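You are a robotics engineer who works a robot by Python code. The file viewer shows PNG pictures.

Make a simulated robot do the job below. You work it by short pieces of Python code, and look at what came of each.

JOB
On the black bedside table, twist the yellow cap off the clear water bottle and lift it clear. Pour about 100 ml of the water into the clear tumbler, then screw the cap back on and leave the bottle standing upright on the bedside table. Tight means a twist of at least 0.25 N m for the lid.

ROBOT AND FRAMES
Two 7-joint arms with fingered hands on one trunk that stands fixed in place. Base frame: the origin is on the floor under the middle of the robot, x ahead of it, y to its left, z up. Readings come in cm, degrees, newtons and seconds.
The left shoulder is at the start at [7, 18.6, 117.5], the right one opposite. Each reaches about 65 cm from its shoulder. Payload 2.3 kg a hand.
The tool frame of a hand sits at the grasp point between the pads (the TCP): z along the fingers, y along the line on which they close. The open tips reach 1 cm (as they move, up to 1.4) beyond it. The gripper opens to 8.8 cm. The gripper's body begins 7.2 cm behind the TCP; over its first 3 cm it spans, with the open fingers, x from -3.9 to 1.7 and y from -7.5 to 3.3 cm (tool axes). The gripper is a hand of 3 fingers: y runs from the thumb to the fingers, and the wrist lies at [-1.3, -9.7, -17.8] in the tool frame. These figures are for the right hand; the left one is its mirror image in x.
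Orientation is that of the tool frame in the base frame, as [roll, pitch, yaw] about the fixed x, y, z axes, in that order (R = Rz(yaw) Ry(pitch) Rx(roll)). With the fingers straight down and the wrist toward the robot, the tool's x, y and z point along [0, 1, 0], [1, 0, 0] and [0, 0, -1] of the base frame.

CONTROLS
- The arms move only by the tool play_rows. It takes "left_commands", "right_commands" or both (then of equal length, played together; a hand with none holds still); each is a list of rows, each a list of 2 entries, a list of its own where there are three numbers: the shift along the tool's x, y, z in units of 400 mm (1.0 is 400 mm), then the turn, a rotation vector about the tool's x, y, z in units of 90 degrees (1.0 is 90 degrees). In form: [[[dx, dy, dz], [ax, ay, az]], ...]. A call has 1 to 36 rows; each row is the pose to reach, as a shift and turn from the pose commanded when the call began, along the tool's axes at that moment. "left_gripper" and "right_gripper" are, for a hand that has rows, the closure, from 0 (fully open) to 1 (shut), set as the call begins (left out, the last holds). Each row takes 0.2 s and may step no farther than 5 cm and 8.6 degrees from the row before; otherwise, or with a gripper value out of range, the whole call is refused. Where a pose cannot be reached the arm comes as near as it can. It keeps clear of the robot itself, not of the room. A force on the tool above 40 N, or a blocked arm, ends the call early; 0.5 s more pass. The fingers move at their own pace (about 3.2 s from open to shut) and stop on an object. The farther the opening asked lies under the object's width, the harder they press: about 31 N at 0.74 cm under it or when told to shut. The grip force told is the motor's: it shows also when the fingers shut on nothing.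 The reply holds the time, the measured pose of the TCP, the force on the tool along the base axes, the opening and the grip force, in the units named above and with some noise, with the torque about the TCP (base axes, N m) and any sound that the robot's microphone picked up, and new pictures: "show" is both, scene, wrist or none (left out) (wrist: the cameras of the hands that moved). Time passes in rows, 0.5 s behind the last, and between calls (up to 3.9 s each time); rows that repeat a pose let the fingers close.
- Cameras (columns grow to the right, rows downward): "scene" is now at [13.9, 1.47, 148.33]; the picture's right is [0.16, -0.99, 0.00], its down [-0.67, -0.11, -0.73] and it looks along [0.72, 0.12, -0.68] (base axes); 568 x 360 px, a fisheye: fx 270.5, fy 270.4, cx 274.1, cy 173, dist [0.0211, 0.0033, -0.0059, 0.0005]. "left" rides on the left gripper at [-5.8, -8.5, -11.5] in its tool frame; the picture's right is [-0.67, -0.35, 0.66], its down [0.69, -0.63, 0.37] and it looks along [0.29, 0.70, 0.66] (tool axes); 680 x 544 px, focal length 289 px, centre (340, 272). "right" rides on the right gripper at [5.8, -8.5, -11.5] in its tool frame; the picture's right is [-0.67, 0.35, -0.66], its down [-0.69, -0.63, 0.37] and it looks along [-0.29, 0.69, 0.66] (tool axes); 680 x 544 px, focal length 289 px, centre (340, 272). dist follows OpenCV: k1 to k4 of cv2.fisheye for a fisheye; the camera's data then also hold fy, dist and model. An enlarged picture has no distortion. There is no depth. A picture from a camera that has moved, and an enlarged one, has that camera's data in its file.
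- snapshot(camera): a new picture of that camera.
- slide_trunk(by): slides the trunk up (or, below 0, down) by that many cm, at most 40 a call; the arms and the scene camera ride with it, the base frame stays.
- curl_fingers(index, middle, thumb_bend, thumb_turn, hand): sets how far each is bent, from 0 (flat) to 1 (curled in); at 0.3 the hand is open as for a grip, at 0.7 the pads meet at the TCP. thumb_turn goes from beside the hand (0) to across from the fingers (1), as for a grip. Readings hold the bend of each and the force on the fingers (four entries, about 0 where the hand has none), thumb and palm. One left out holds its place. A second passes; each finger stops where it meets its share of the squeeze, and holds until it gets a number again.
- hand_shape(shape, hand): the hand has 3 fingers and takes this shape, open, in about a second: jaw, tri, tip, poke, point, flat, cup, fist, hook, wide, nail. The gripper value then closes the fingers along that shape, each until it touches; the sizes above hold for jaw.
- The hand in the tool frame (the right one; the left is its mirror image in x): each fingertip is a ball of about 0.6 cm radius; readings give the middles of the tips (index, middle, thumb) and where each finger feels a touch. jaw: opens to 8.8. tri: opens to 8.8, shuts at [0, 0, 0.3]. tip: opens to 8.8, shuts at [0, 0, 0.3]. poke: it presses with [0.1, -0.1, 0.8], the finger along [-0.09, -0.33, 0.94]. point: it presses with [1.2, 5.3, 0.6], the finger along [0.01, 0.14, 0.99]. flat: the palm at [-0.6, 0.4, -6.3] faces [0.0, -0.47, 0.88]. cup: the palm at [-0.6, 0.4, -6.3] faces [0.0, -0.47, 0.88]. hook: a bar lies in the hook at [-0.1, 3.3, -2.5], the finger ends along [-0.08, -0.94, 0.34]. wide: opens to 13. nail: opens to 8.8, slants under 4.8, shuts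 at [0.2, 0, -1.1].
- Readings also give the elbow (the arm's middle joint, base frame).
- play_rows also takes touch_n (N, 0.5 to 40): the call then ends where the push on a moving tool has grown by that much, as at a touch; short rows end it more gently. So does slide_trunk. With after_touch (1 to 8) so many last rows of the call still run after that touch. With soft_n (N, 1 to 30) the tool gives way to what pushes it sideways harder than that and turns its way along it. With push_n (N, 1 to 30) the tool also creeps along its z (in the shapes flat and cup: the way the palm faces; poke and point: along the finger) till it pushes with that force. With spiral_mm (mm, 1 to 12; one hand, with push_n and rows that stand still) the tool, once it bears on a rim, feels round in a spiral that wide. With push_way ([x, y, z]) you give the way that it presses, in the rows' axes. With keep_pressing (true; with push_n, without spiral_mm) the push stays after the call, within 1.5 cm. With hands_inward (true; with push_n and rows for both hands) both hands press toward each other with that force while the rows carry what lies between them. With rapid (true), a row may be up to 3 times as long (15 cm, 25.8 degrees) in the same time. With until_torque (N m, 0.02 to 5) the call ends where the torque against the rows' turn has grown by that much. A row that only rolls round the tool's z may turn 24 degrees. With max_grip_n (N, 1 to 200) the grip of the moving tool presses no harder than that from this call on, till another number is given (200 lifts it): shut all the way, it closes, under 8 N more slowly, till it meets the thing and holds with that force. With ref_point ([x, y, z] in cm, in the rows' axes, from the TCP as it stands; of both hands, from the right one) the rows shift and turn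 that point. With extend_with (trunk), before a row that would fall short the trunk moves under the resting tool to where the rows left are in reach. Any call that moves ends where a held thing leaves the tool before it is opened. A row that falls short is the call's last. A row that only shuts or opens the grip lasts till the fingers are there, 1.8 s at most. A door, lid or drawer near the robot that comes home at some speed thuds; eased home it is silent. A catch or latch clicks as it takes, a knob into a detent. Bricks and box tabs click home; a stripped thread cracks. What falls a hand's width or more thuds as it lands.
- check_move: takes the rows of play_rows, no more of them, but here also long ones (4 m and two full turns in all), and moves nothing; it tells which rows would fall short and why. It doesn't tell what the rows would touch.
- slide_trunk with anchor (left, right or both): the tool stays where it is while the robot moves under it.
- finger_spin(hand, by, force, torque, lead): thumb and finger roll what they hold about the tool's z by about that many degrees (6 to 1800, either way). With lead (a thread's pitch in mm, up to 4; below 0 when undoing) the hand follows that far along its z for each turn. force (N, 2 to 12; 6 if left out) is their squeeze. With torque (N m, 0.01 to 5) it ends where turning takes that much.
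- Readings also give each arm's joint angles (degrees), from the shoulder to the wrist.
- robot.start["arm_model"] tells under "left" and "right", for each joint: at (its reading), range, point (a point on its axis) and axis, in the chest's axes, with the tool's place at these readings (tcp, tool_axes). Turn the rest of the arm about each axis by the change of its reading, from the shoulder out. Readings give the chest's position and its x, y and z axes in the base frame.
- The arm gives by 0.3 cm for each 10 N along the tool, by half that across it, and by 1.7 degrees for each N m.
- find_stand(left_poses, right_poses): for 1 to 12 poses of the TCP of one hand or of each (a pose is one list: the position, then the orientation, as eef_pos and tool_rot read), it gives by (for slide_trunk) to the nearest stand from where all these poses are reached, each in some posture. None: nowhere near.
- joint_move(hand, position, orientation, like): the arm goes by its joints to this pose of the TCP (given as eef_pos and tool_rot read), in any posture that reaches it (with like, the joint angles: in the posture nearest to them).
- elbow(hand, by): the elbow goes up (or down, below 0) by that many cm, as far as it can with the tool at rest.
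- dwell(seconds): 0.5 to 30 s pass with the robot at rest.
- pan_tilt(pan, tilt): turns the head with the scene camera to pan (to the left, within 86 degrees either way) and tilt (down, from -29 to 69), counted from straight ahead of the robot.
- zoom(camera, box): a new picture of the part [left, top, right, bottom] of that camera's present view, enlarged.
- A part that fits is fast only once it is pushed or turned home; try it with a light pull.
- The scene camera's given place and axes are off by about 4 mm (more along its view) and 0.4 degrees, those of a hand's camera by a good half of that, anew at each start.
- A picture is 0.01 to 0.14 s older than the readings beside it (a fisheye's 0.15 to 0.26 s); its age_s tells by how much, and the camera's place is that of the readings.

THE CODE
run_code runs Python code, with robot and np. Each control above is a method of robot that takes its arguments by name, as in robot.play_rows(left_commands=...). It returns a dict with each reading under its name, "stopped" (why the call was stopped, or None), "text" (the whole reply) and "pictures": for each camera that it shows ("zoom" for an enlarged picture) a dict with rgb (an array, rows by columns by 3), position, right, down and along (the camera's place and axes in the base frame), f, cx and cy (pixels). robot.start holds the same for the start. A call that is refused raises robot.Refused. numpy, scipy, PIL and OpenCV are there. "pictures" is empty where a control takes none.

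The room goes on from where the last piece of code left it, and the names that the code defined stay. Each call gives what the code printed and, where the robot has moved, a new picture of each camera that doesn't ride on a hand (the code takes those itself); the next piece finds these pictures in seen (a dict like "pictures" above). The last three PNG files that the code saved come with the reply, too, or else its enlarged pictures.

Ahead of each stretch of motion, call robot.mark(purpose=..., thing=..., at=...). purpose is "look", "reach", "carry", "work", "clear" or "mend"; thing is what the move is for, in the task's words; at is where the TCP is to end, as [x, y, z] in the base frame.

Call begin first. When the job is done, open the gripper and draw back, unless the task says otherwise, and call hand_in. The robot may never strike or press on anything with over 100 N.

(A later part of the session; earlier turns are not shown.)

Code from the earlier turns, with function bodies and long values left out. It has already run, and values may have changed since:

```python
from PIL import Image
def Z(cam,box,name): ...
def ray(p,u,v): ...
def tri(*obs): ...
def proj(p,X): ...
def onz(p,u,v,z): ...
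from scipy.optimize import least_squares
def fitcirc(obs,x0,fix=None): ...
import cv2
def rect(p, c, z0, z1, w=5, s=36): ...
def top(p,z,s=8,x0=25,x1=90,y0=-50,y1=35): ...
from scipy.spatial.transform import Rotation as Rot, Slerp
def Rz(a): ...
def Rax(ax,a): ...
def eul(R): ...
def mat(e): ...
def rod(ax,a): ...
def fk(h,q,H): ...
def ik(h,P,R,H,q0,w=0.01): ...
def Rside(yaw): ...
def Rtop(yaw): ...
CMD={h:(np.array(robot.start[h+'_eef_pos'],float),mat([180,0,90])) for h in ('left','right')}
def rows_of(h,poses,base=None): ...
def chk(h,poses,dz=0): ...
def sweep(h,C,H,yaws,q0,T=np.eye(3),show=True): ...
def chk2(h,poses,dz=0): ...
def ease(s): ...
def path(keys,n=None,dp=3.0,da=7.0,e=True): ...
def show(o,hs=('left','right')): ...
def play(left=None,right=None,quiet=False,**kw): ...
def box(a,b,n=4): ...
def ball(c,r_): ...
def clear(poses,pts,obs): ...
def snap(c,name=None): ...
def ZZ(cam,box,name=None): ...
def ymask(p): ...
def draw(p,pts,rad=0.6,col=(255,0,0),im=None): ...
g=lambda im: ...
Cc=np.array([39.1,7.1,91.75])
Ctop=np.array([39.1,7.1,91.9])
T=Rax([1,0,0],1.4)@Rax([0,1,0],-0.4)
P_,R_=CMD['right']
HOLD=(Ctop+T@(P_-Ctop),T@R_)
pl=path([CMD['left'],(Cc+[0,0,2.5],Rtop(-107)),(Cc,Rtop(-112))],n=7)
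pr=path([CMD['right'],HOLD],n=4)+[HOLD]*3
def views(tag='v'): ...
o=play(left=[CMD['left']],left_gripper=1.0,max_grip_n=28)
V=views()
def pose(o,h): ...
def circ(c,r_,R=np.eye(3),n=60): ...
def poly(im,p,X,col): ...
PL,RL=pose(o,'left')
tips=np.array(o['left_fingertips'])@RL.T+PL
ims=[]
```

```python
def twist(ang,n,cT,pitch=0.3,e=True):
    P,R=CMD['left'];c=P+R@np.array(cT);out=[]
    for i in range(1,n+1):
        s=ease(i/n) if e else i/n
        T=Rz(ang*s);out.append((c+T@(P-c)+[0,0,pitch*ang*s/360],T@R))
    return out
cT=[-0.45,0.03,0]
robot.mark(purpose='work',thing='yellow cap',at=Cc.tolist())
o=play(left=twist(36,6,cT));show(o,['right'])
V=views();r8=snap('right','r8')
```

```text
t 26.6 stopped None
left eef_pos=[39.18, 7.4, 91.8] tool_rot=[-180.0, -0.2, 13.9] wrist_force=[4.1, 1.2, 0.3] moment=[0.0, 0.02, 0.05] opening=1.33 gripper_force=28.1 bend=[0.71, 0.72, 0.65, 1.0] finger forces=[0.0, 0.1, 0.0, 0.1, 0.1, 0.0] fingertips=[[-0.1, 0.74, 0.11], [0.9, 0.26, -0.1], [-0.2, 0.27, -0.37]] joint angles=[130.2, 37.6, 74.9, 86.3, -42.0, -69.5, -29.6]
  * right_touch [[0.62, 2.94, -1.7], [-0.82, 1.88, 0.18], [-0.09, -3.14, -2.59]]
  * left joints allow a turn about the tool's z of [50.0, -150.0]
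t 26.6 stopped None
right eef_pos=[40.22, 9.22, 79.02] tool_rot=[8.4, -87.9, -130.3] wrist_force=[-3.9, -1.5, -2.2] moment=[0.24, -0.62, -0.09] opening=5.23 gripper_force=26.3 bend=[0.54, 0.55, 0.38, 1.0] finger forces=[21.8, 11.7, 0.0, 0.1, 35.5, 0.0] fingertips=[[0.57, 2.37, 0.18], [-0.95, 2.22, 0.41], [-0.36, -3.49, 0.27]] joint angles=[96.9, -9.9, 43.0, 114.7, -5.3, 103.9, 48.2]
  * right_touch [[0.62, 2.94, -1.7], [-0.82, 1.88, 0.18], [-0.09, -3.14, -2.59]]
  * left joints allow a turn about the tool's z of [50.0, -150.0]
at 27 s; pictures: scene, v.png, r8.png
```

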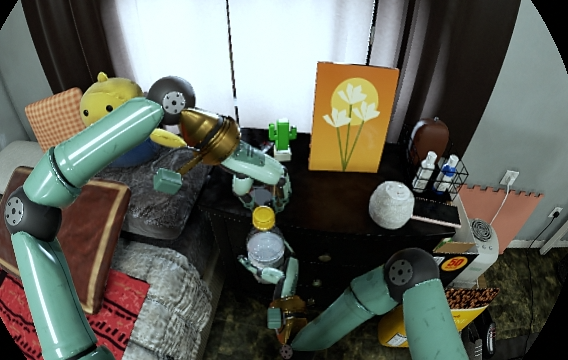

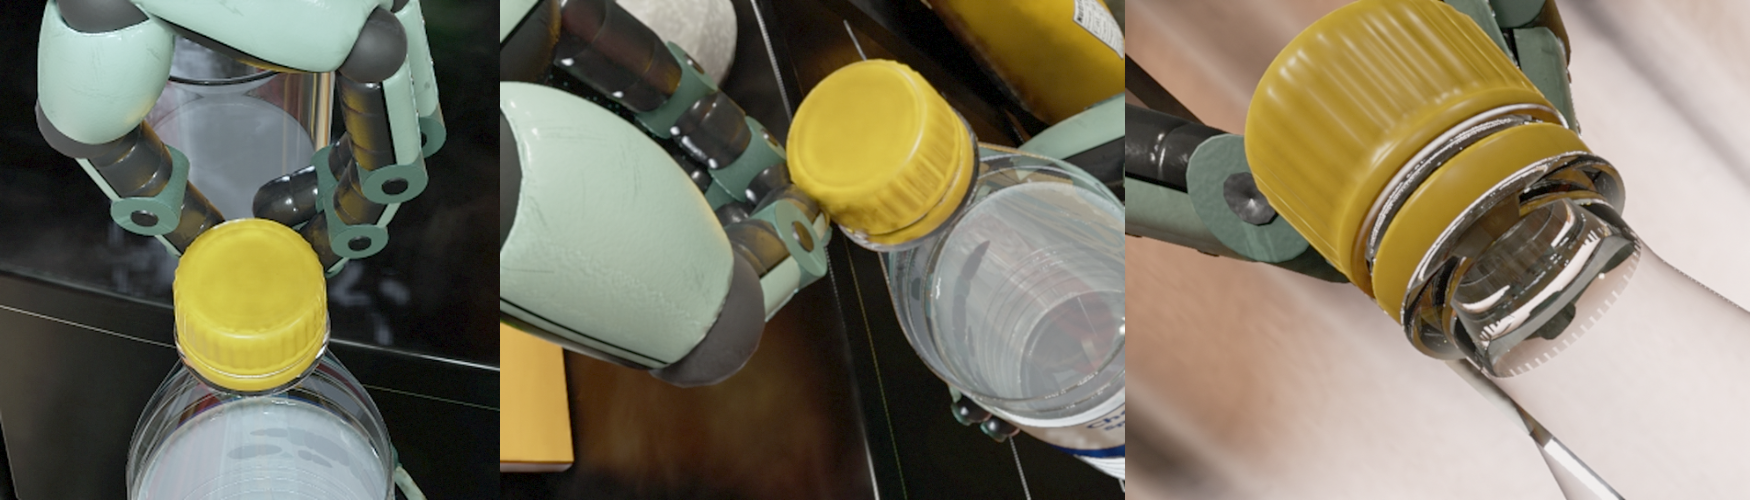

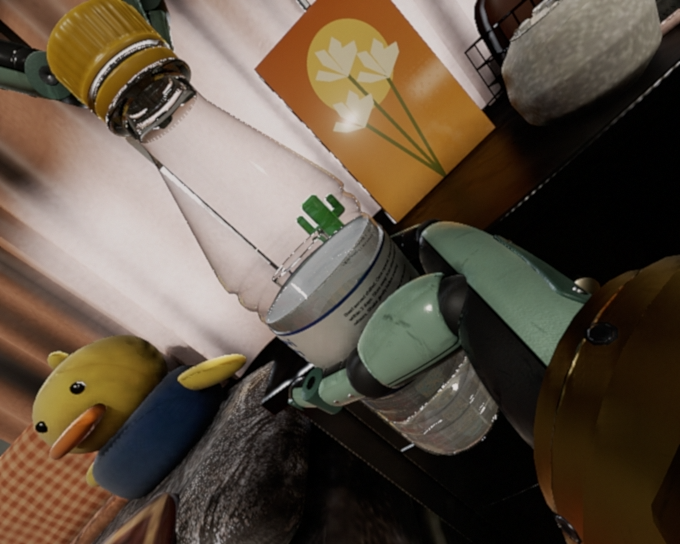

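```python
robot.mark(purpose='mend',thing='yellow cap',at=Cc.tolist())
o=play(left=[CMD['left']],right=[CMD['right']],left_gripper=0.47,right_gripper=1.0,max_grip_n=200)
V=views();r8=snap('right','r8')
s8=ZZ('scene',[215,190,320,295]);l8=ZZ('left',[330,230,545,430])
Image.fromarray(np.hstack([rect(p,[38.5,7.2],66,96,s=34) for p in (s8,l8,r8)])).save('a.png')
```

```text
t 28.9 stopped None
left eef_pos=[39.25, 7.48, 91.8] tool_rot=[179.9, -0.1, 13.8] wrist_force=[-0.2, 0.3, -0.4] moment=[0.0, -0.02, -0.03] opening=4.7 gripper_force=0.1 bend=[0.49, 0.49, 0.49, 1.0] finger forces=[0.0, 0.0, 0.0, 0.0, 0.0, 0.0] fingertips=[[-0.48, 2.95, 0.38], [0.9, 2.88, 0.26], [-0.01, -2.99, 0.23]] joint angles=[130.1, 37.4, 74.9, 86.0, -41.9, -69.6, -29.8]
right eef_pos=[40.26, 9.22, 78.9] tool_rot=[-27.3, -88.8, -95.0] wrist_force=[0.0, 0.1, -3.5] moment=[0.07, -0.05, 0.02] opening=5.14 gripper_force=30.8 bend=[0.54, 0.56, 0.39, 0.98] finger forces=[29.2, 11.7, 0.0, 0.0, 39.4, 0.0] fingertips=[[0.52, 2.46, 0.17], [-0.89, 2.11, 0.38], [0.08, -3.41, 0.44]] joint angles=[97.2, -9.5, 43.7, 115.0, -4.2, 102.9, 47.9]
  * left_mean force [1.3, 0.73, 0.11]
  * right_mean force [-1.47, -0.36, -4.38]
  * right_touch [[0.54, 3.05, -1.79], [-0.89, 1.95, 0.1], [0.22, -3.09, -2.38]]
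  * left joints allow a turn about the tool's z of [50.0, -150.0]
  * right joints allow a turn about the tool's z of [120.0, -170.0]
at 29 s; pictures: scene, v.png, r8.png, a.png
```

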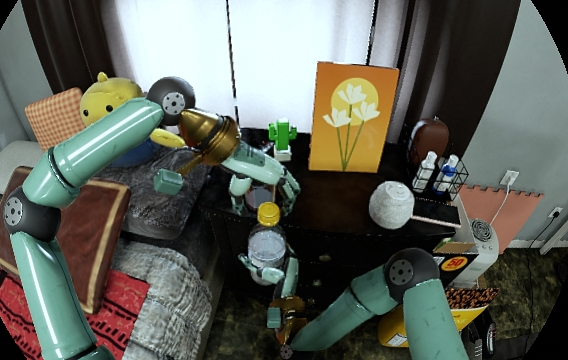

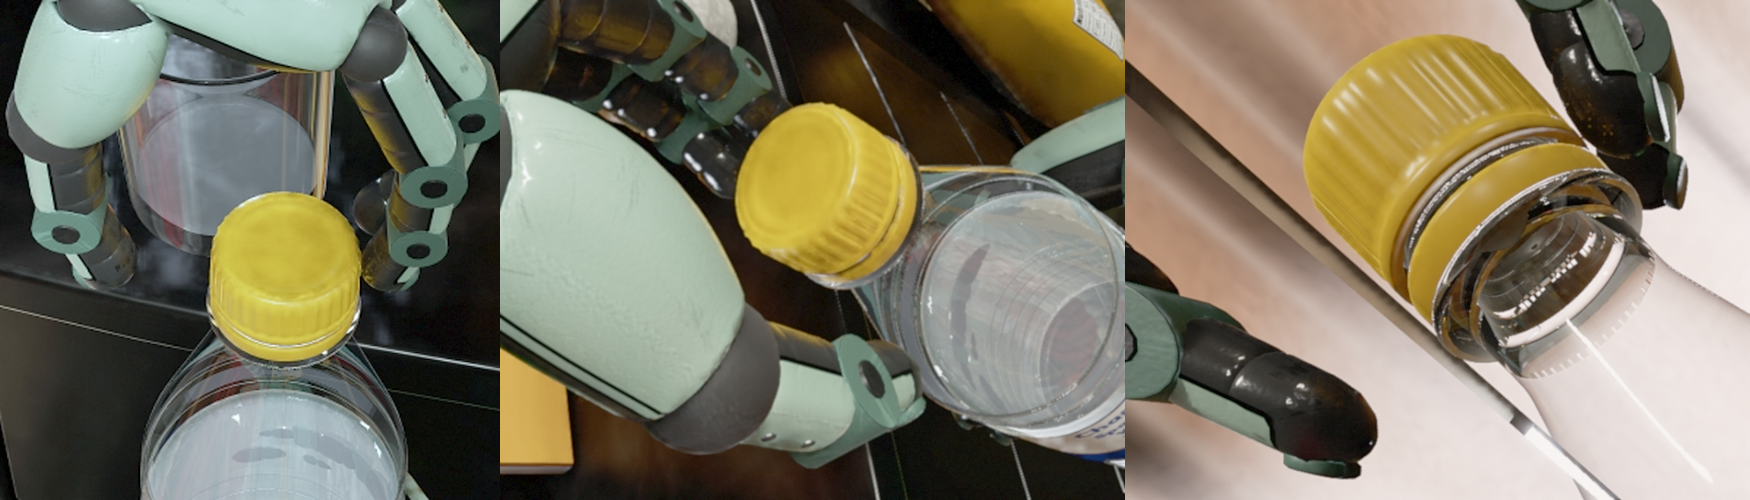

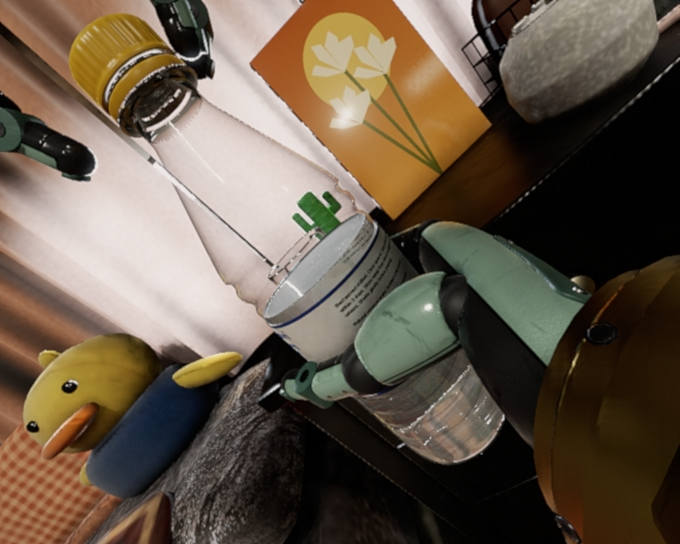

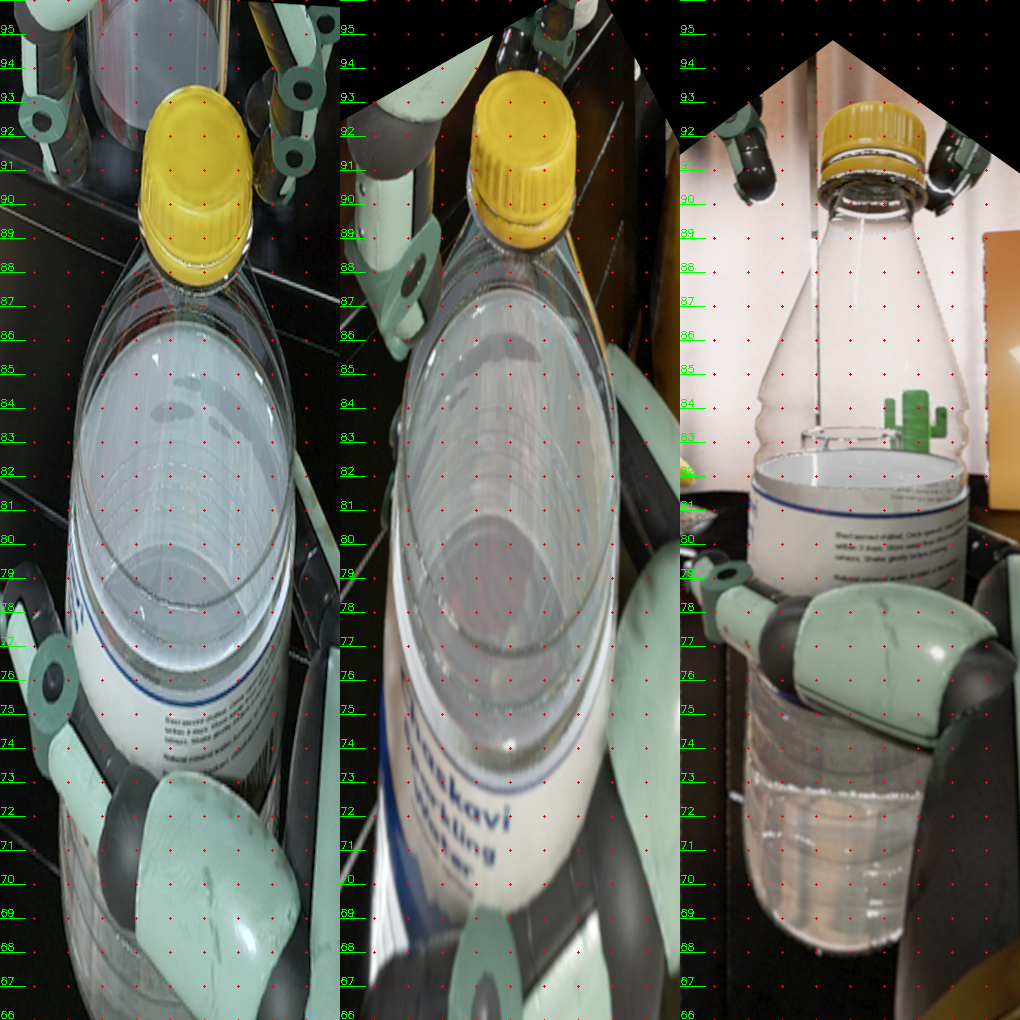

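```python
ANG=np.linspace(0,2*np.pi,48,endpoint=False);DIRS=np.stack([np.cos(ANG),np.sin(ANG)],1)
def frame(ax):
    ax=ax/np.linalg.norm(ax);v=np.cross([0,0,1],ax);s=np.linalg.norm(v)
    return np.eye(3) if s<1e-9 else Rot.from_rotvec(v/s*np.arctan2(s,ax[2])).as_matrix()
def capmodel(c,ax,ring=True):
    F=frame(ax);pr=[(0,1.40),(0.06,1.48),(0.2,1.55),(1.15,1.56)]+([(1.68,1.52)] if ring else [])
    return np.vstack([circ(c-F[:,2]*d,r_,F,40) for d,r_ in pr])
def support(p,c):
    m=cv2.morphologyEx(ymask(p),cv2.MORPH_OPEN,np.ones((5,5),np.uint8))
    uv=proj(p,capmodel(c,np.array([0,0,1.])));hull=cv2.convexHull(uv.astype(np.int32))
    reg=np.zeros_like(m);cv2.fillConvexPoly(reg,hull,1)
    k=int(0.45*p['f']/((c-p['position'])@p['along']))
    reg=cv2.dilate(reg,cv2.getStructuringElement(cv2.MORPH_ELLIPSE,(2*k+1,2*k+1)))
    ys,xs=np.nonzero(m&reg);return (np.stack([xs,ys],1)@DIRS.T).max(0)
def bcenter(o):
    P,R=pose(o,'right');return P+R@np.array([0,-0.05,-2.5])
def fitcap(V,c0,o,name='a'):
    b=bcenter(o);c=np.array(c0,float)
    for it in range(2):
        S=[support(p,c) for p in V]
        def res(c):
            M=capmodel(c,c-b)
            return np.concatenate([((proj(p,M)@DIRS.T).max(0)-s)*((c-p['position'])@p['along'])/p['f'] for p,s in zip(V,S)])
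        c=least_squares(res,c,loss='soft_l1',f_scale=0.1).x
    ims=[]
    for p in V:
        im=g(p['rgb']).copy();cv2.polylines(im,[cv2.convexHull(proj(p,capmodel(c,c-b)).round().astype(np.int32))],True,(255,0,0),1)
        ims.append(cv2.resize(im,(int(im.shape[1]*500/im.shape[0]),500)))
    Image.fromarray(np.hstack(ims)).save(name+'.png')
    ax=(c-b)/np.linalg.norm(c-b);PL,RL=pose(o,'left')
    print('cap top',c.round(2),'axis',ax.round(3),'in left tool',(RL.T@(c-PL)).round(2))
    return c,ax
Ctop,AX=fitcap(V,[38.64,6.45,91.8],o);print(bcenter(o))
```

```text
cap top [38.42  6.44 91.96] axis [-0.035 -0.053  0.998] in left tool [-1.05  0.81 -0.16]
[38.88189806  7.13404339 78.85395577]
at 29 s; pictures: a.png
```

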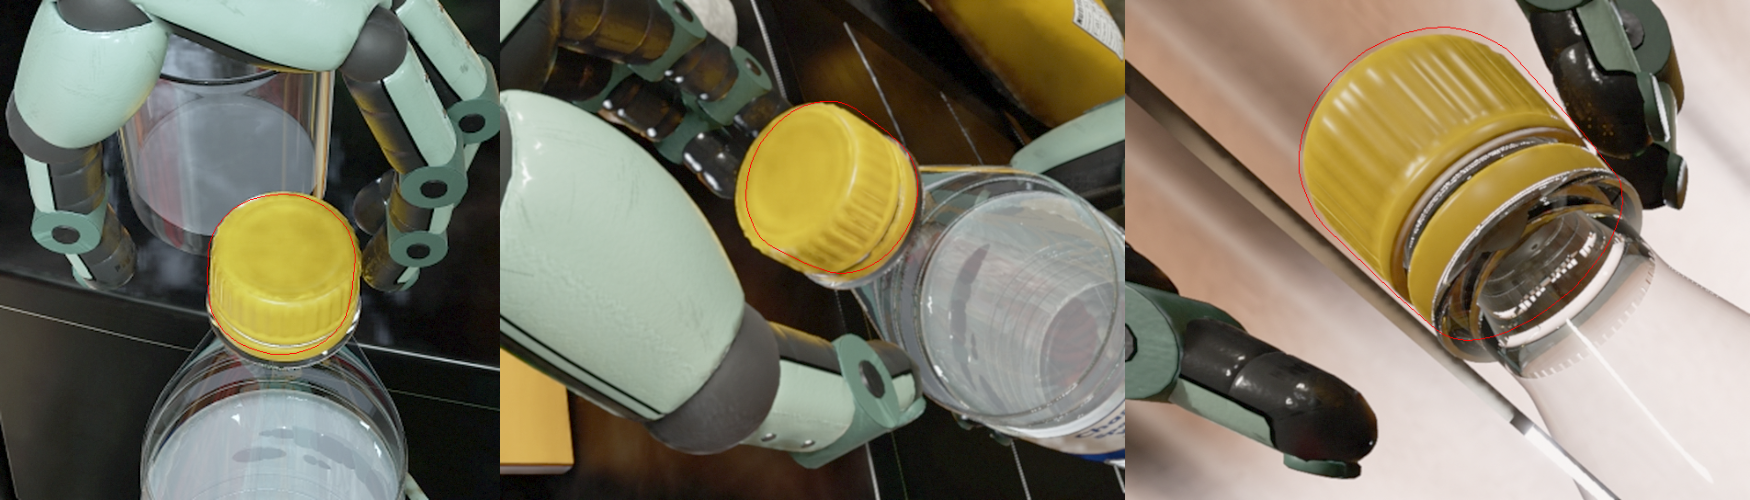

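```python
Ctop,AX=fitcap(V[:2],Ctop,o)
cR,_=fitcap(V[2:],Ctop,o,'b')
def cappose(c,ax,yaw,cT):
    R=frame(ax)@Rtop(yaw);return c-R@np.array(cT),R
cT=[0.25,0.0,-0.22]
tgt=cappose(np.array([Ctop[0],Ctop[1],91.85]),AX,-108,cT)
tgt=(tgt[0]-[0.1,0.12,0.02],tgt[1])
robot.mark(purpose='mend',thing='yellow cap',at=tgt[0].tolist())
o=play(left=path([CMD['left'],tgt],n=5))
V=views();Ctop,AX=fitcap(V[:2],Ctop,o)
```

```text
cap top [38.45  6.42 91.9 ] axis [-0.033 -0.054  0.998] in left tool [-1.03  0.84 -0.1 ]
cap top [39.56  6.71 92.69] axis [ 0.049 -0.031  0.998] in left tool [ 0.12  0.82 -0.88]
t 30.4 stopped None
left eef_pos=[38.25, 6.39, 91.61] tool_rot=[-176.5, -0.8, -18.2] wrist_force=[-0.3, -0.6, -0.7] moment=[-0.02, 0.03, -0.01] opening=4.7 gripper_force=0.0 bend=[0.49, 0.49, 0.49, 1.0] finger forces=[0.0, 0.0, 0.0, 0.1, 0.1, 0.1] fingertips=[[-0.48, 2.95, 0.38], [0.9, 2.88, 0.26], [-0.01, -2.99, 0.23]] joint angles=[122.9, 25.6, 81.0, 67.9, -34.9, -89.5, -60.7]
  * right_touch [[0.59, 3.01, -1.84], [-0.9, 1.87, 0.07], [0.06, -3.13, -2.41]]
  * left joints allow a turn about the tool's z of [30.0, -170.0]
cap top [38.05  6.51 92.08] axis [-0.062 -0.048  0.997] in left tool [-0.22 -0.08 -0.46]
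at 30 s; pictures: scene, b.png, v.png, a.png
```

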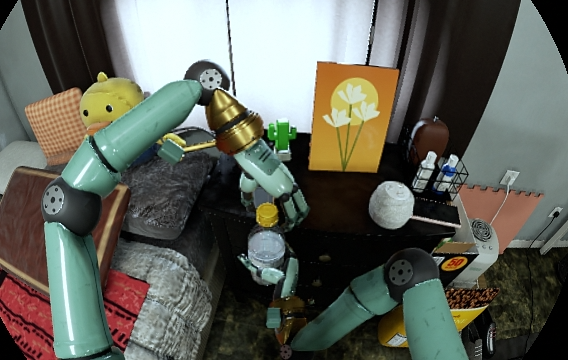

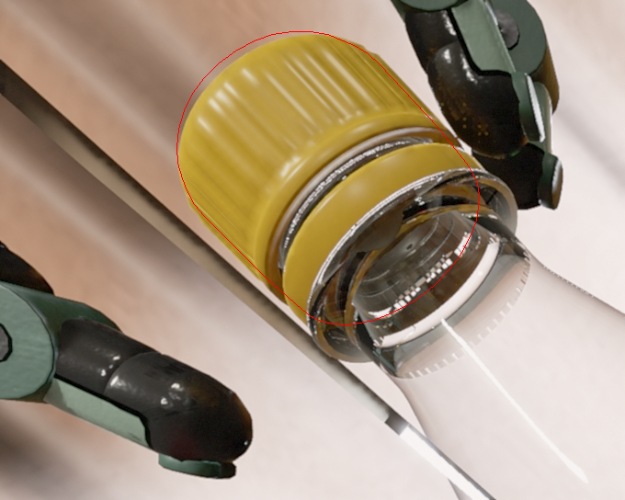

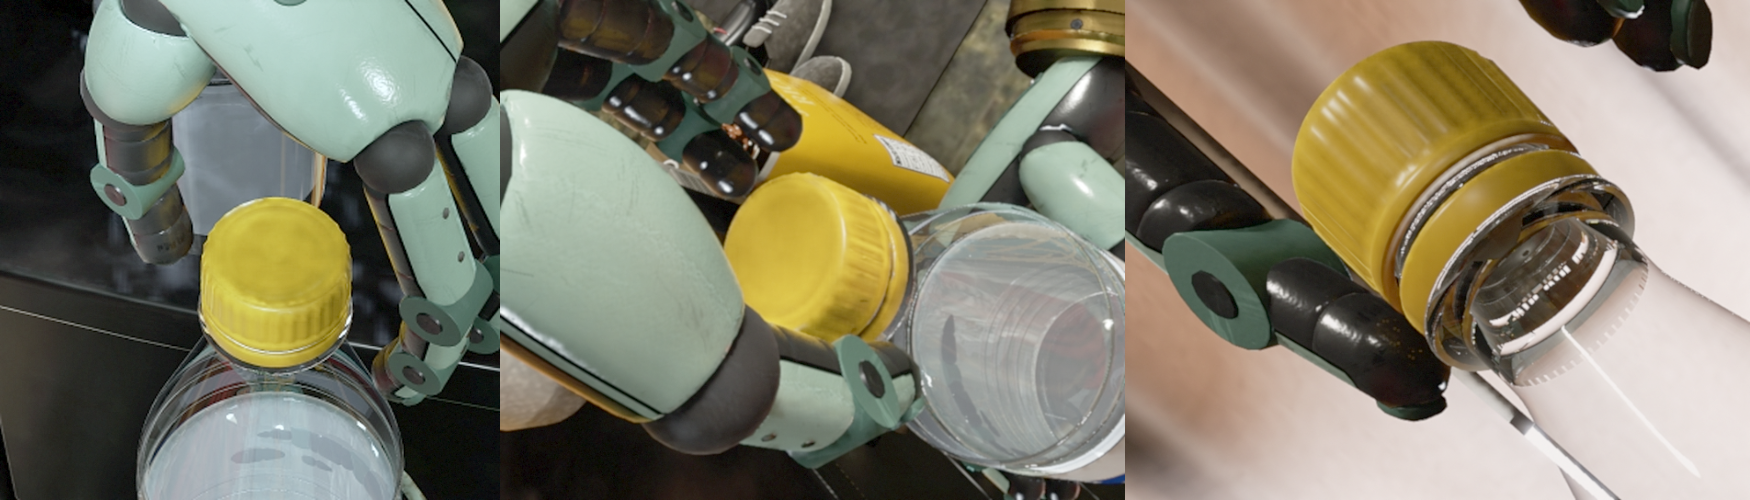

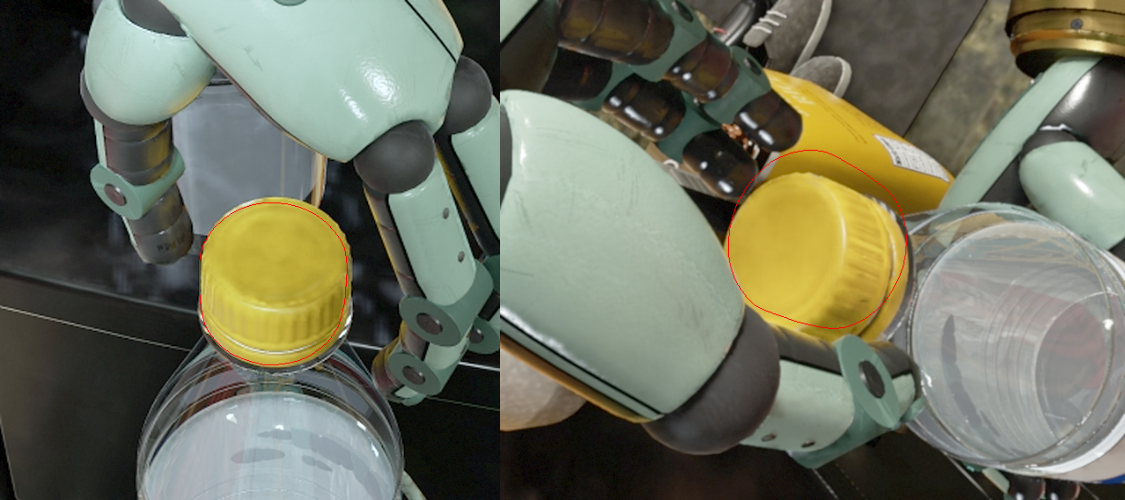

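```python
def ccenter(o,h='left',key='fingertips'):
    t=o.get(h+'_'+key)
    if t is None or any(x is None for x in t): return None
    t=np.array(t)[:,:2];A=2*(t[1:]-t[0]);b=(t[1:]**2).sum(1)-(t[0]**2).sum();c=np.linalg.solve(A,b);return c.round(2),round(np.linalg.norm(t[0]-c),2)
P_,R_=CMD['left'];tgt=(P_+R_@np.array([-0.2,-0.2,0]),R_)
robot.mark(purpose='reach',thing='yellow cap',at=tgt[0].tolist())
o=play(left=[tgt]*2,left_gripper=1.0);show(o,['right'])
print(ccenter(o),ccenter(o,key='touch'))
V=views()
```

```text
t 31.3 stopped None
left eef_pos=[38.07, 6.6, 91.61] tool_rot=[-176.5, -0.8, -18.1] wrist_force=[0.0, -0.3, 0.4] moment=[-0.02, 0.0, 0.0] opening=2.85 gripper_force=0.0 bend=[0.58, 0.59, 0.56, 1.0] finger forces=[0.0, 0.8, 0.0, 0.1, 0.9, 0.0] fingertips=[[-0.5, 1.87, 0.29], [1.0, 1.85, 0.28], [0.05, -2.17, 0.3]] joint angles=[123.1, 26.2, 80.9, 68.7, -34.9, -89.4, -60.5]
  * left_touch [None, [0.85, 1.45, 0.3], [0.09, -1.57, 0.24]]
  * right_touch [[0.59, 3.04, -1.74], [-0.91, 1.93, 0.11], [0.12, -3.09, -2.39]]
  * left joints allow a turn about the tool's z of [30.0, -180.0]
t 31.3 stopped None
right eef_pos=[40.27, 9.21, 78.9] tool_rot=[-27.3, -88.8, -95.0] wrist_force=[0.1, -0.2, -4.7] moment=[0.11, -0.09, 0.04] opening=5.14 gripper_force=30.5 bend=[0.54, 0.56, 0.39, 0.99] finger forces=[29.0, 12.5, 0.1, 0.0, 39.9, 0.1] fingertips=[[0.52, 2.46, 0.17], [-0.89, 2.11, 0.38], [0.05, -3.41, 0.38]] joint angles=[97.2, -9.6, 43.7, 115.0, -4.2, 103.0, 47.9]
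  * left_touch [None, [0.85, 1.45, 0.3], [0.09, -1.57, 0.24]]
  * right_touch [[0.59, 3.04, -1.74], [-0.91, 1.93, 0.11], [0.12, -3.09, -2.39]]
  * left joints allow a turn about the tool's z of [30.0, -180.0]
(array([ 0.22, -0.09]), np.float64(2.09)) None
at 31 s; pictures: scene, v.png
```

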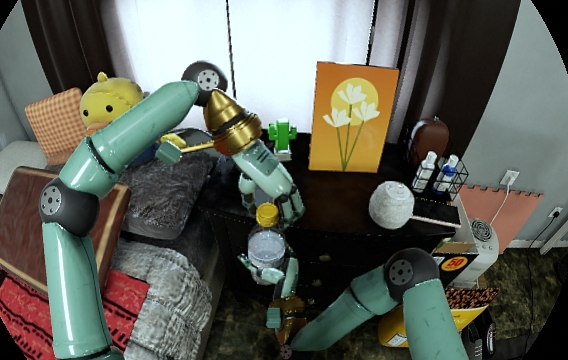

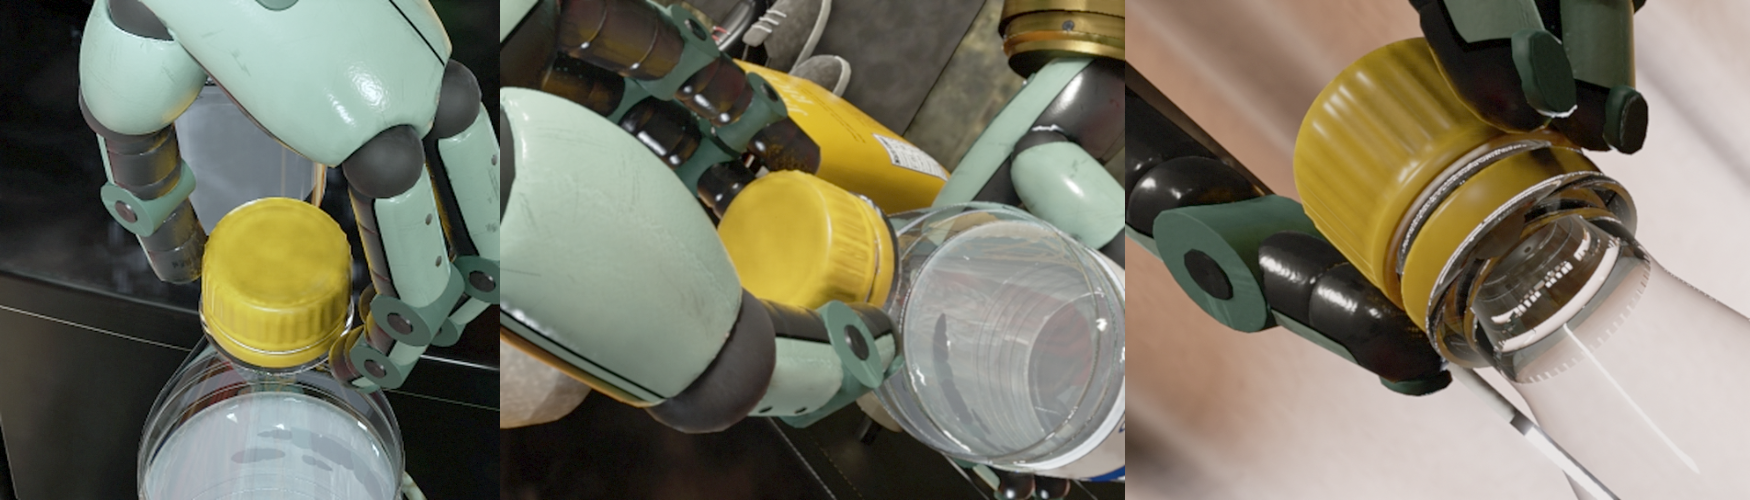

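```python
o=robot.dwell(seconds=0.5);show(o,['left']);print(ccenter(o),ccenter(o,key='touch'))
def twist(ang,n,cT,pitch=0.3,e=True):
    P,R=CMD['left'];c=P+R@np.array(cT);out=[];ax=-R[:,2]
    for i in range(1,n+1):
        s=ease(i/n) if e else i/n
        T=Rax(ax,ang*s);out.append((c+T@(P-c)+ax*pitch*ang*s/360,T@R))
    return out
V1=views('v1')
if o['left_gripper_force']>24:
    cc=ccenter(o)[0];cT=[cc[0],cc[1],0]
    robot.mark(purpose='work',thing='yellow cap',at=CMD['left'][0].tolist())
    o=play(left=twist(12,3,cT));show(o,['right']);print(ccenter(o),ccenter(o,key='touch'))
    V=views()
```

```text
t 31.8 stopped None
left eef_pos=[38.06, 6.59, 91.61] tool_rot=[-176.5, -0.8, -18.1] wrist_force=[0.6, -1.5, -0.1] moment=[-0.03, 0.02, 0.04] opening=2.53 gripper_force=14.5 bend=[0.61, 0.59, 0.56, 1.0] finger forces=[1.6, 0.2, 0.1, 0.1, 1.7, 0.0] fingertips=[[-0.53, 1.54, 0.33], [0.9, 1.79, 0.34], [0.05, -2.33, 0.33]] joint angles=[123.1, 26.2, 80.9, 68.7, -34.9, -89.4, -60.5]
  * left_mean force [-0.15, -0.29, 0.07]
  * left_touch [[-0.31, 1.22, 0.34], [0.69, 1.25, 0.23], [0.06, -1.81, 0.28]]
  * right_mean force [0.13, 0.26, -4.47]
  * right_touch [[0.63, 3.05, -1.81], [-0.94, 1.89, 0.1], [0.1, -3.12, -2.43]]
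(array([ 0.53, -0.28]), np.float64(2.1)) (array([ 0.23, -0.25]), np.float64(1.57))
at 32 s; pictures: scene, v1.png
```

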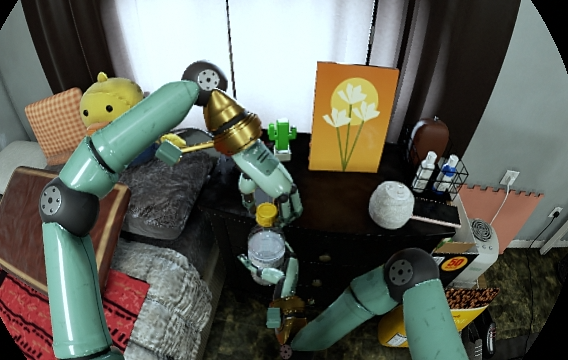

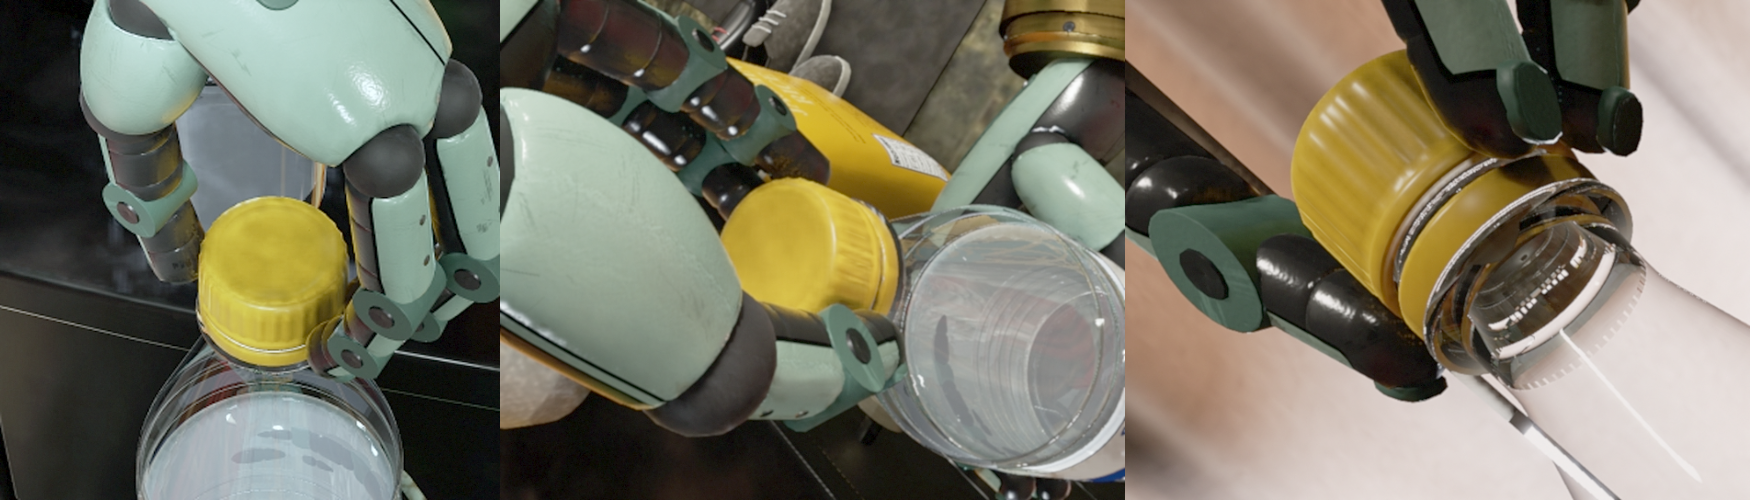

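```python
o=robot.dwell(seconds=1.0);show(o,['left']);print(ccenter(o),ccenter(o,key='touch'))
V1=views('v1')
if o['left_gripper_force']>24:
    cc=(ccenter(o)[0]+ccenter(o,key='touch')[0])/2;cT=[cc[0],cc[1],0]
    robot.mark(purpose='work',thing='yellow cap',at=CMD['left'][0].tolist())
    o=play(left=twist(12,3,cT));show(o,['right']);print(ccenter(o),ccenter(o,key='touch'))
    V=views()
```

```text
t 32.8 stopped None
left eef_pos=[38.04, 6.6, 91.61] tool_rot=[-176.5, -0.8, -18.2] wrist_force=[-1.5, 0.6, 0.1] moment=[0.0, -0.03, 0.0] opening=2.04 gripper_force=21.9 bend=[0.63, 0.6, 0.57, 1.0] finger forces=[10.5, 8.7, 0.0, 0.0, 18.7, 0.0] fingertips=[[-0.5, 1.38, 0.28], [0.94, 1.77, 0.33], [-0.08, -2.03, 0.16]] joint angles=[123.1, 26.3, 81.0, 68.7, -34.8, -89.4, -60.5]
  * left_mean force [-1.12, 0.35, 0.15]
  * left_touch [[-0.34, 1.16, 0.3], [0.94, 1.27, 0.38], [0.07, -1.54, 0.2]]
  * right_mean force [0.77, -0.38, -3.65]
  * right_touch [[0.6, 2.99, -1.8], [-1.03, 1.86, 0.12], [0.06, -3.06, -2.41]]
(array([ 0.7, -0.2]), np.float64(1.99)) (array([ 0.41, -0.11]), np.float64(1.47))
at 33 s; pictures: scene, v1.png
```

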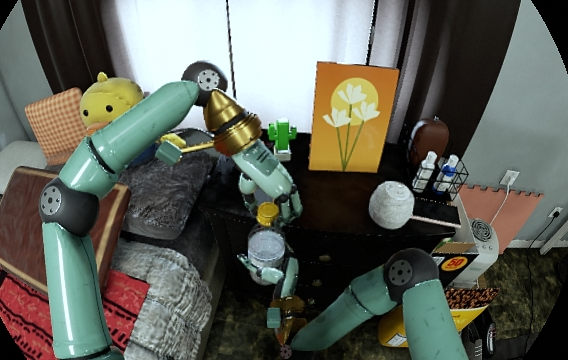

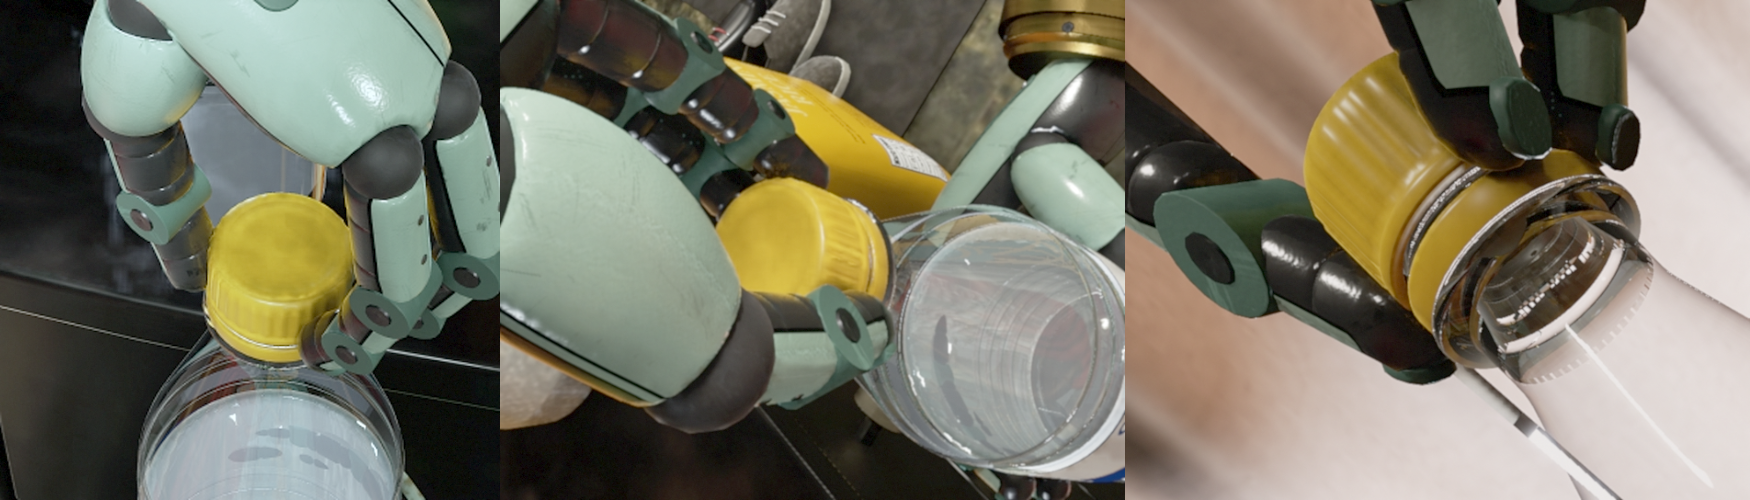

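```python
cT=[0.45,-0.1,0]
robot.mark(purpose='work',thing='yellow cap',at=CMD['left'][0].tolist())
o=play(left=twist(12,3,cT));show(o,['right']);print(ccenter(o),ccenter(o,key='touch'))
V=views()
```

```text
t 33.8 stopped None
left eef_pos=[38.07, 6.37, 91.66] tool_rot=[-176.9, -1.3, -6.3] wrist_force=[-0.8, 0.5, 0.5] moment=[-0.01, -0.02, -0.1] opening=1.84 gripper_force=30.8 bend=[0.68, 0.59, 0.6, 1.0] finger forces=[13.2, 14.5, 0.0, 0.0, 28.5, 0.0] fingertips=[[-0.83, 0.94, 0.17], [0.88, 1.83, 0.4], [0.39, -1.85, 0.19]] joint angles=[126.9, 30.8, 78.0, 77.9, -36.5, -80.0, -48.6]
  * left_touch [[-0.67, 0.78, 0.13], [0.93, 1.42, 0.39], [0.4, -1.61, 0.22]]
  * right_touch [[0.63, 2.95, -1.78], [-0.88, 1.84, 0.22], [0.18, -3.11, -2.38]]
  * left joints allow a turn about the tool's z of [40.0, -160.0]
t 33.8 stopped None
right eef_pos=[40.25, 9.25, 78.92] tool_rot=[-20.5, -88.4, -101.5] wrist_force=[1.5, -0.3, -4.5] moment=[0.18, 0.15, 0.2] opening=5.15 gripper_force=31.1 bend=[0.54, 0.56, 0.39, 0.98] finger forces=[31.2, 11.4, 0.1, 0.0, 39.4, 0.1] fingertips=[[0.52, 2.46, 0.17], [-0.89, 2.11, 0.38], [0.13, -3.35, 0.39]] joint angles=[97.2, -9.5, 43.5, 115.0, -4.7, 102.8, 48.2]
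  * left_touch [[-0.67, 0.78, 0.13], [0.93, 1.42, 0.39], [0.4, -1.61, 0.22]]
  * right_touch [[0.63, 2.95, -1.78], [-0.88, 1.84, 0.22], [0.18, -3.11, -2.38]]
  * left joints allow a turn about the tool's z of [40.0, -160.0]
(array([ 0.76, -0.03]), np.float64(1.86)) (array([ 0.6 , -0.08]), np.float64(1.54))
at 34 s; pictures: scene, v.png
```

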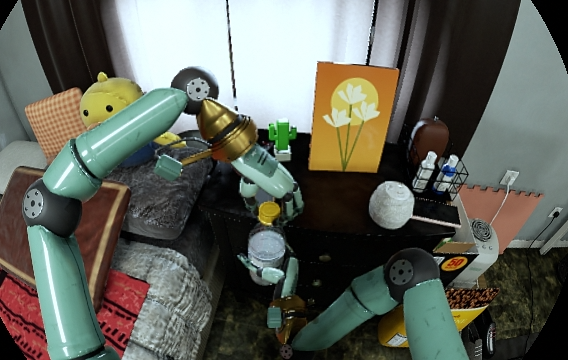

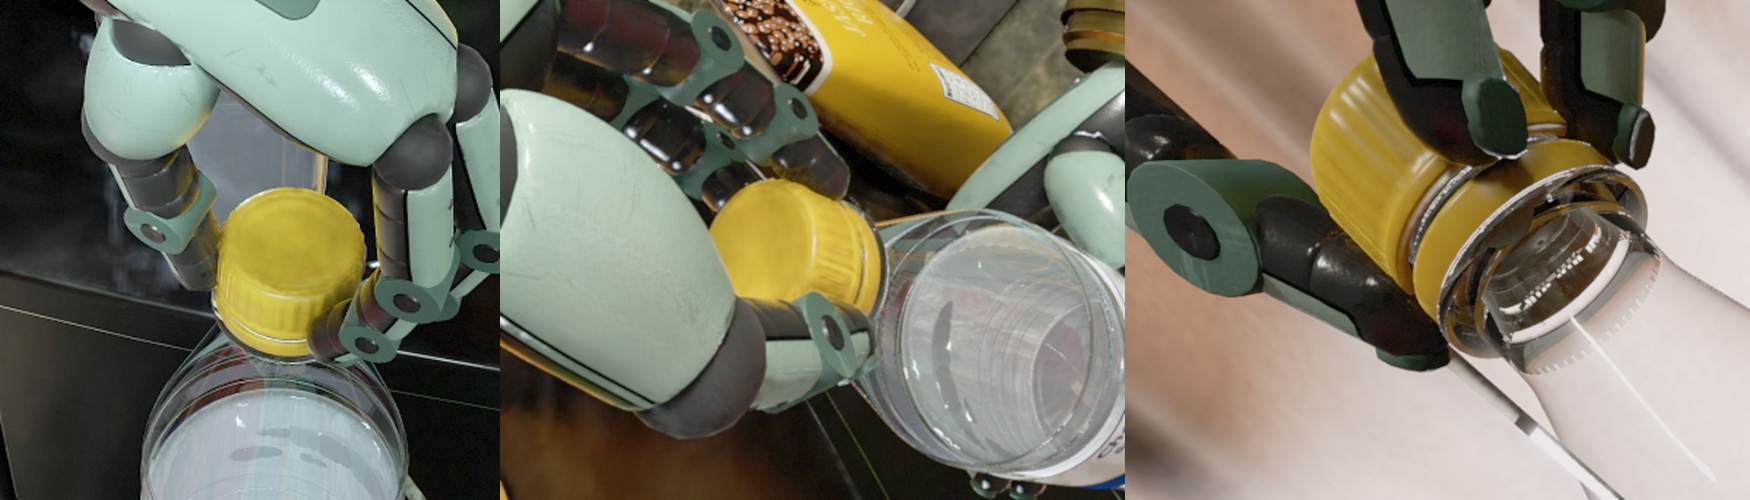

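```python
cT=[0.65,-0.05,0]
def brief(o):
    print('t',o['clock'],o['stopped'],'| yaw',round(o['left_tool_rot'][2]-90,1),'pos',o['left_eef_pos'],'F',o['left_wrist_force'],'M',o['left_moment'],'| R F',o['right_wrist_force'],'M',o['right_moment'])
    print('   grip',o['left_gripper_force'],o['left_opening'],o['left_finger forces'],o['left_fingertips'],ccenter(o),ccenter(o,key='touch'))
    for k in o:
        if k not in robot.start and 'touch' not in k and 'joints allow' not in k: print('   *',k,o[k])
o=play(left=twist(14,3,cT));brief(o)
V=views()
```

```text
t 34.9 stopped stopped in row 3 (left hand): the held thing left the tool; the commanded pose is now the measured one
left eef_pos=[38.02, 6.44, 91.4] tool_rot=[-177.3, -2.2, 8.2] wrist_force=[-0.9, -2.9, -0.8] moment=[-0.04, 0.03, -0.04] opening=0.45 gripper_force=30.3 bend=[0.71, 0.74, 0.69, 0.99] finger forces=[0.1, 2.6, 0.1, 0.0, 0.0, 0.0] fingertips=[[-0.53, 0.5, 0.25], [0.95, -0.23, -0.17], [-0.58, 0.19, -0.3]] joint angles=[130.5, 35.2, 76.2, 87.9, -42.4, -70.8, -31.7]
  * left_touch [None, [0.91, -0.63, -0.11], None]
  * right_touch [[0.54, 3.0, -1.78], [-0.91, 1.97, -0.01], [-0.03, -3.13, -2.45]]
  * left joints allow a turn about the tool's z of [50.0, -150.0]
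  * stopped in row 3 (left hand) the held thing left the tool; the commanded pose is now the measured one
t 34.9 stopped in row 3 (left hand): the held thing left the tool; the commanded pose is now the measured one | yaw -81.8 pos [38.02, 6.44, 91.4] F [-0.9, -2.9, -0.8] M [-0.04, 0.03, -0.04] | R F [1.6, 2.0, -2.9] M [-0.25, 0.09, -0.02]
   grip 30.3 0.45 [0.1, 2.6, 0.1, 0.0, 0.0, 0.0] [[-0.53, 0.5, 0.25], [0.95, -0.23, -0.17], [-0.58, 0.19, -0.3]] (array([0.25, 0.22]), np.float64(0.83)) None
   * stopped in row 3 (left hand) the held thing left the tool; the commanded pose is now the measured one
at 35 s; pictures: scene, v.png
```

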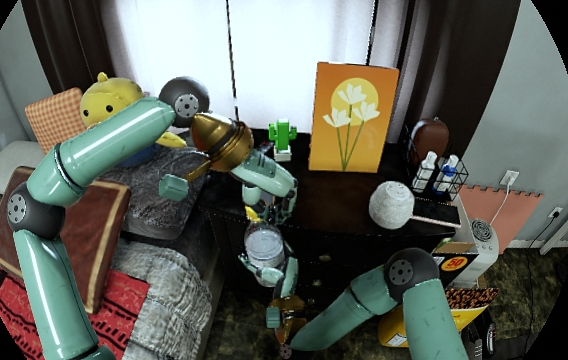

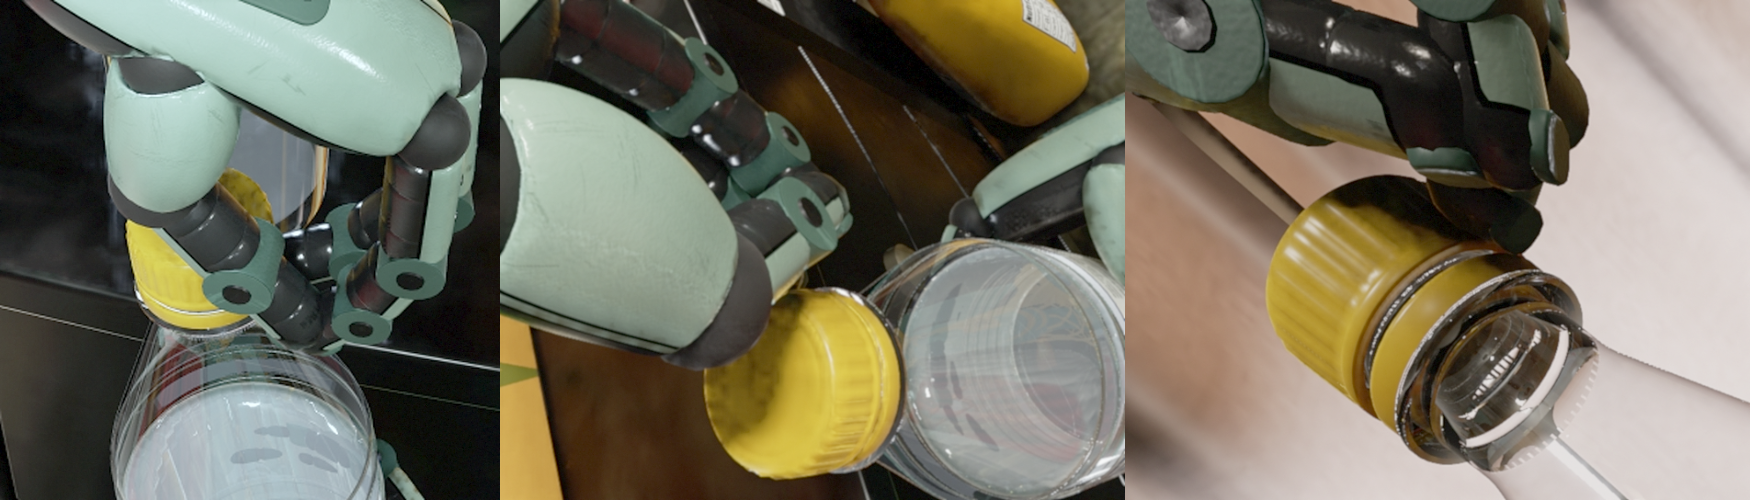

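```python
def RsideL(a,beta=20):
    z=np.array([np.cos(np.radians(a)),np.sin(np.radians(a)),0]);x=np.array([0,0,-1.]);R=np.stack([x,np.cross(z,x),z],1)
    return R@Rax([0,1,0],beta)
print(RsideL(0).round(2))
import re
def chk3(left=None,right=None):
    a={}
    if left is not None:a['left_commands']=rows_of('left',left)
    if right is not None:a['right_commands']=rows_of('right',right)
    return ' || '.join(s[:150] for s in robot.check_move(**a)['text'].split('\n') if 'fingertips' not in s)
capR=np.array([13.0,-0.05,-2.5])
def rpose(C,yaw): R=Rside(yaw);return np.array(C,float)-R@capR,R
up=(CMD['left'][0]+[0,0,3],CMD['left'][1])
for C in ([39,6,92],[42,2,92],[45,0,92],[44,-4,92],[48,0,94]):
    C=np.array(C,float);print(C)
    for nm,rng in (('neg',range(-90,-171,-10)),('pos',range(-90,41,10))):
        Lp=[up]+[(C-[0,0,0.5],RsideL(a)) for a in rng]
        print('  ',nm,chk3(Lp,[CMD['right']]+[rpose(C,55)]*(len(Lp)-1)))
```

```text
[[-0.34  0.    0.94]
 [ 0.    1.    0.  ]
 [-0.94  0.   -0.34]]
[39.  6. 92.]
   neg left hand would fall short: row 10 (row 10: joint 6 at its end (1 is at the shoulder); short by 0.2 cm and 12.0 degrees; no clear posture reaches the 
   pos left hand would fall short: row 5, 6, 7, 8, 9, 10, 11, 12, 13, 14, 15 (row 5: joint 1, 4 at its end (1 is at the shoulder); short by 0.2 cm and 13.0 d
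[42.  2. 92.]
   neg left hand would fall short: row 9, 10 (row 9: the arm is stretched; short by 0.3 cm and 12.0 degrees; no clear posture reaches the last pose from here
   pos left hand would fall short: row 12, 13, 14, 15 (row 12: the arm is stretched; short by 0.3 cm and 156.0 degrees; no clear posture reaches the last pos
[45.  0. 92.]
   neg left hand would fall short: row 8, 9, 10 (row 8: the arm is stretched; short by 0.2 cm and 11.0 degrees; no clear posture reaches the last pose from h
   pos left hand would fall short: row 12, 13, 14, 15 (row 12: the arm is stretched; short by 0.2 cm and 173.0 degrees; no clear posture reaches the last pos
[44. -4. 92.]
   neg left hand would fall short: row 8, 9, 10 (row 8: the arm is stretched; short by 0.1 cm and 9.0 degrees; no clear posture reaches the last pose from he
   pos left hand would fall short: row 11, 12, 13, 14, 15 (row 11: the arm would meet the robot's body; short by 0.0 cm and 7.0 degrees; no clear posture rea
[48.  0. 94.]
   neg left hand would fall short: row 7, 8, 9, 10 (row 7: the arm is stretched; short by 0.3 cm and 11.0 degrees; no clear posture reaches the last pose fro
   pos left hand would fall short: row 12, 13, 14, 15 (row 12: the arm is stretched; short by 0.1 cm and 189.0 degrees; no clear posture reaches the last pos
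at 35 s; pictures: scene
```

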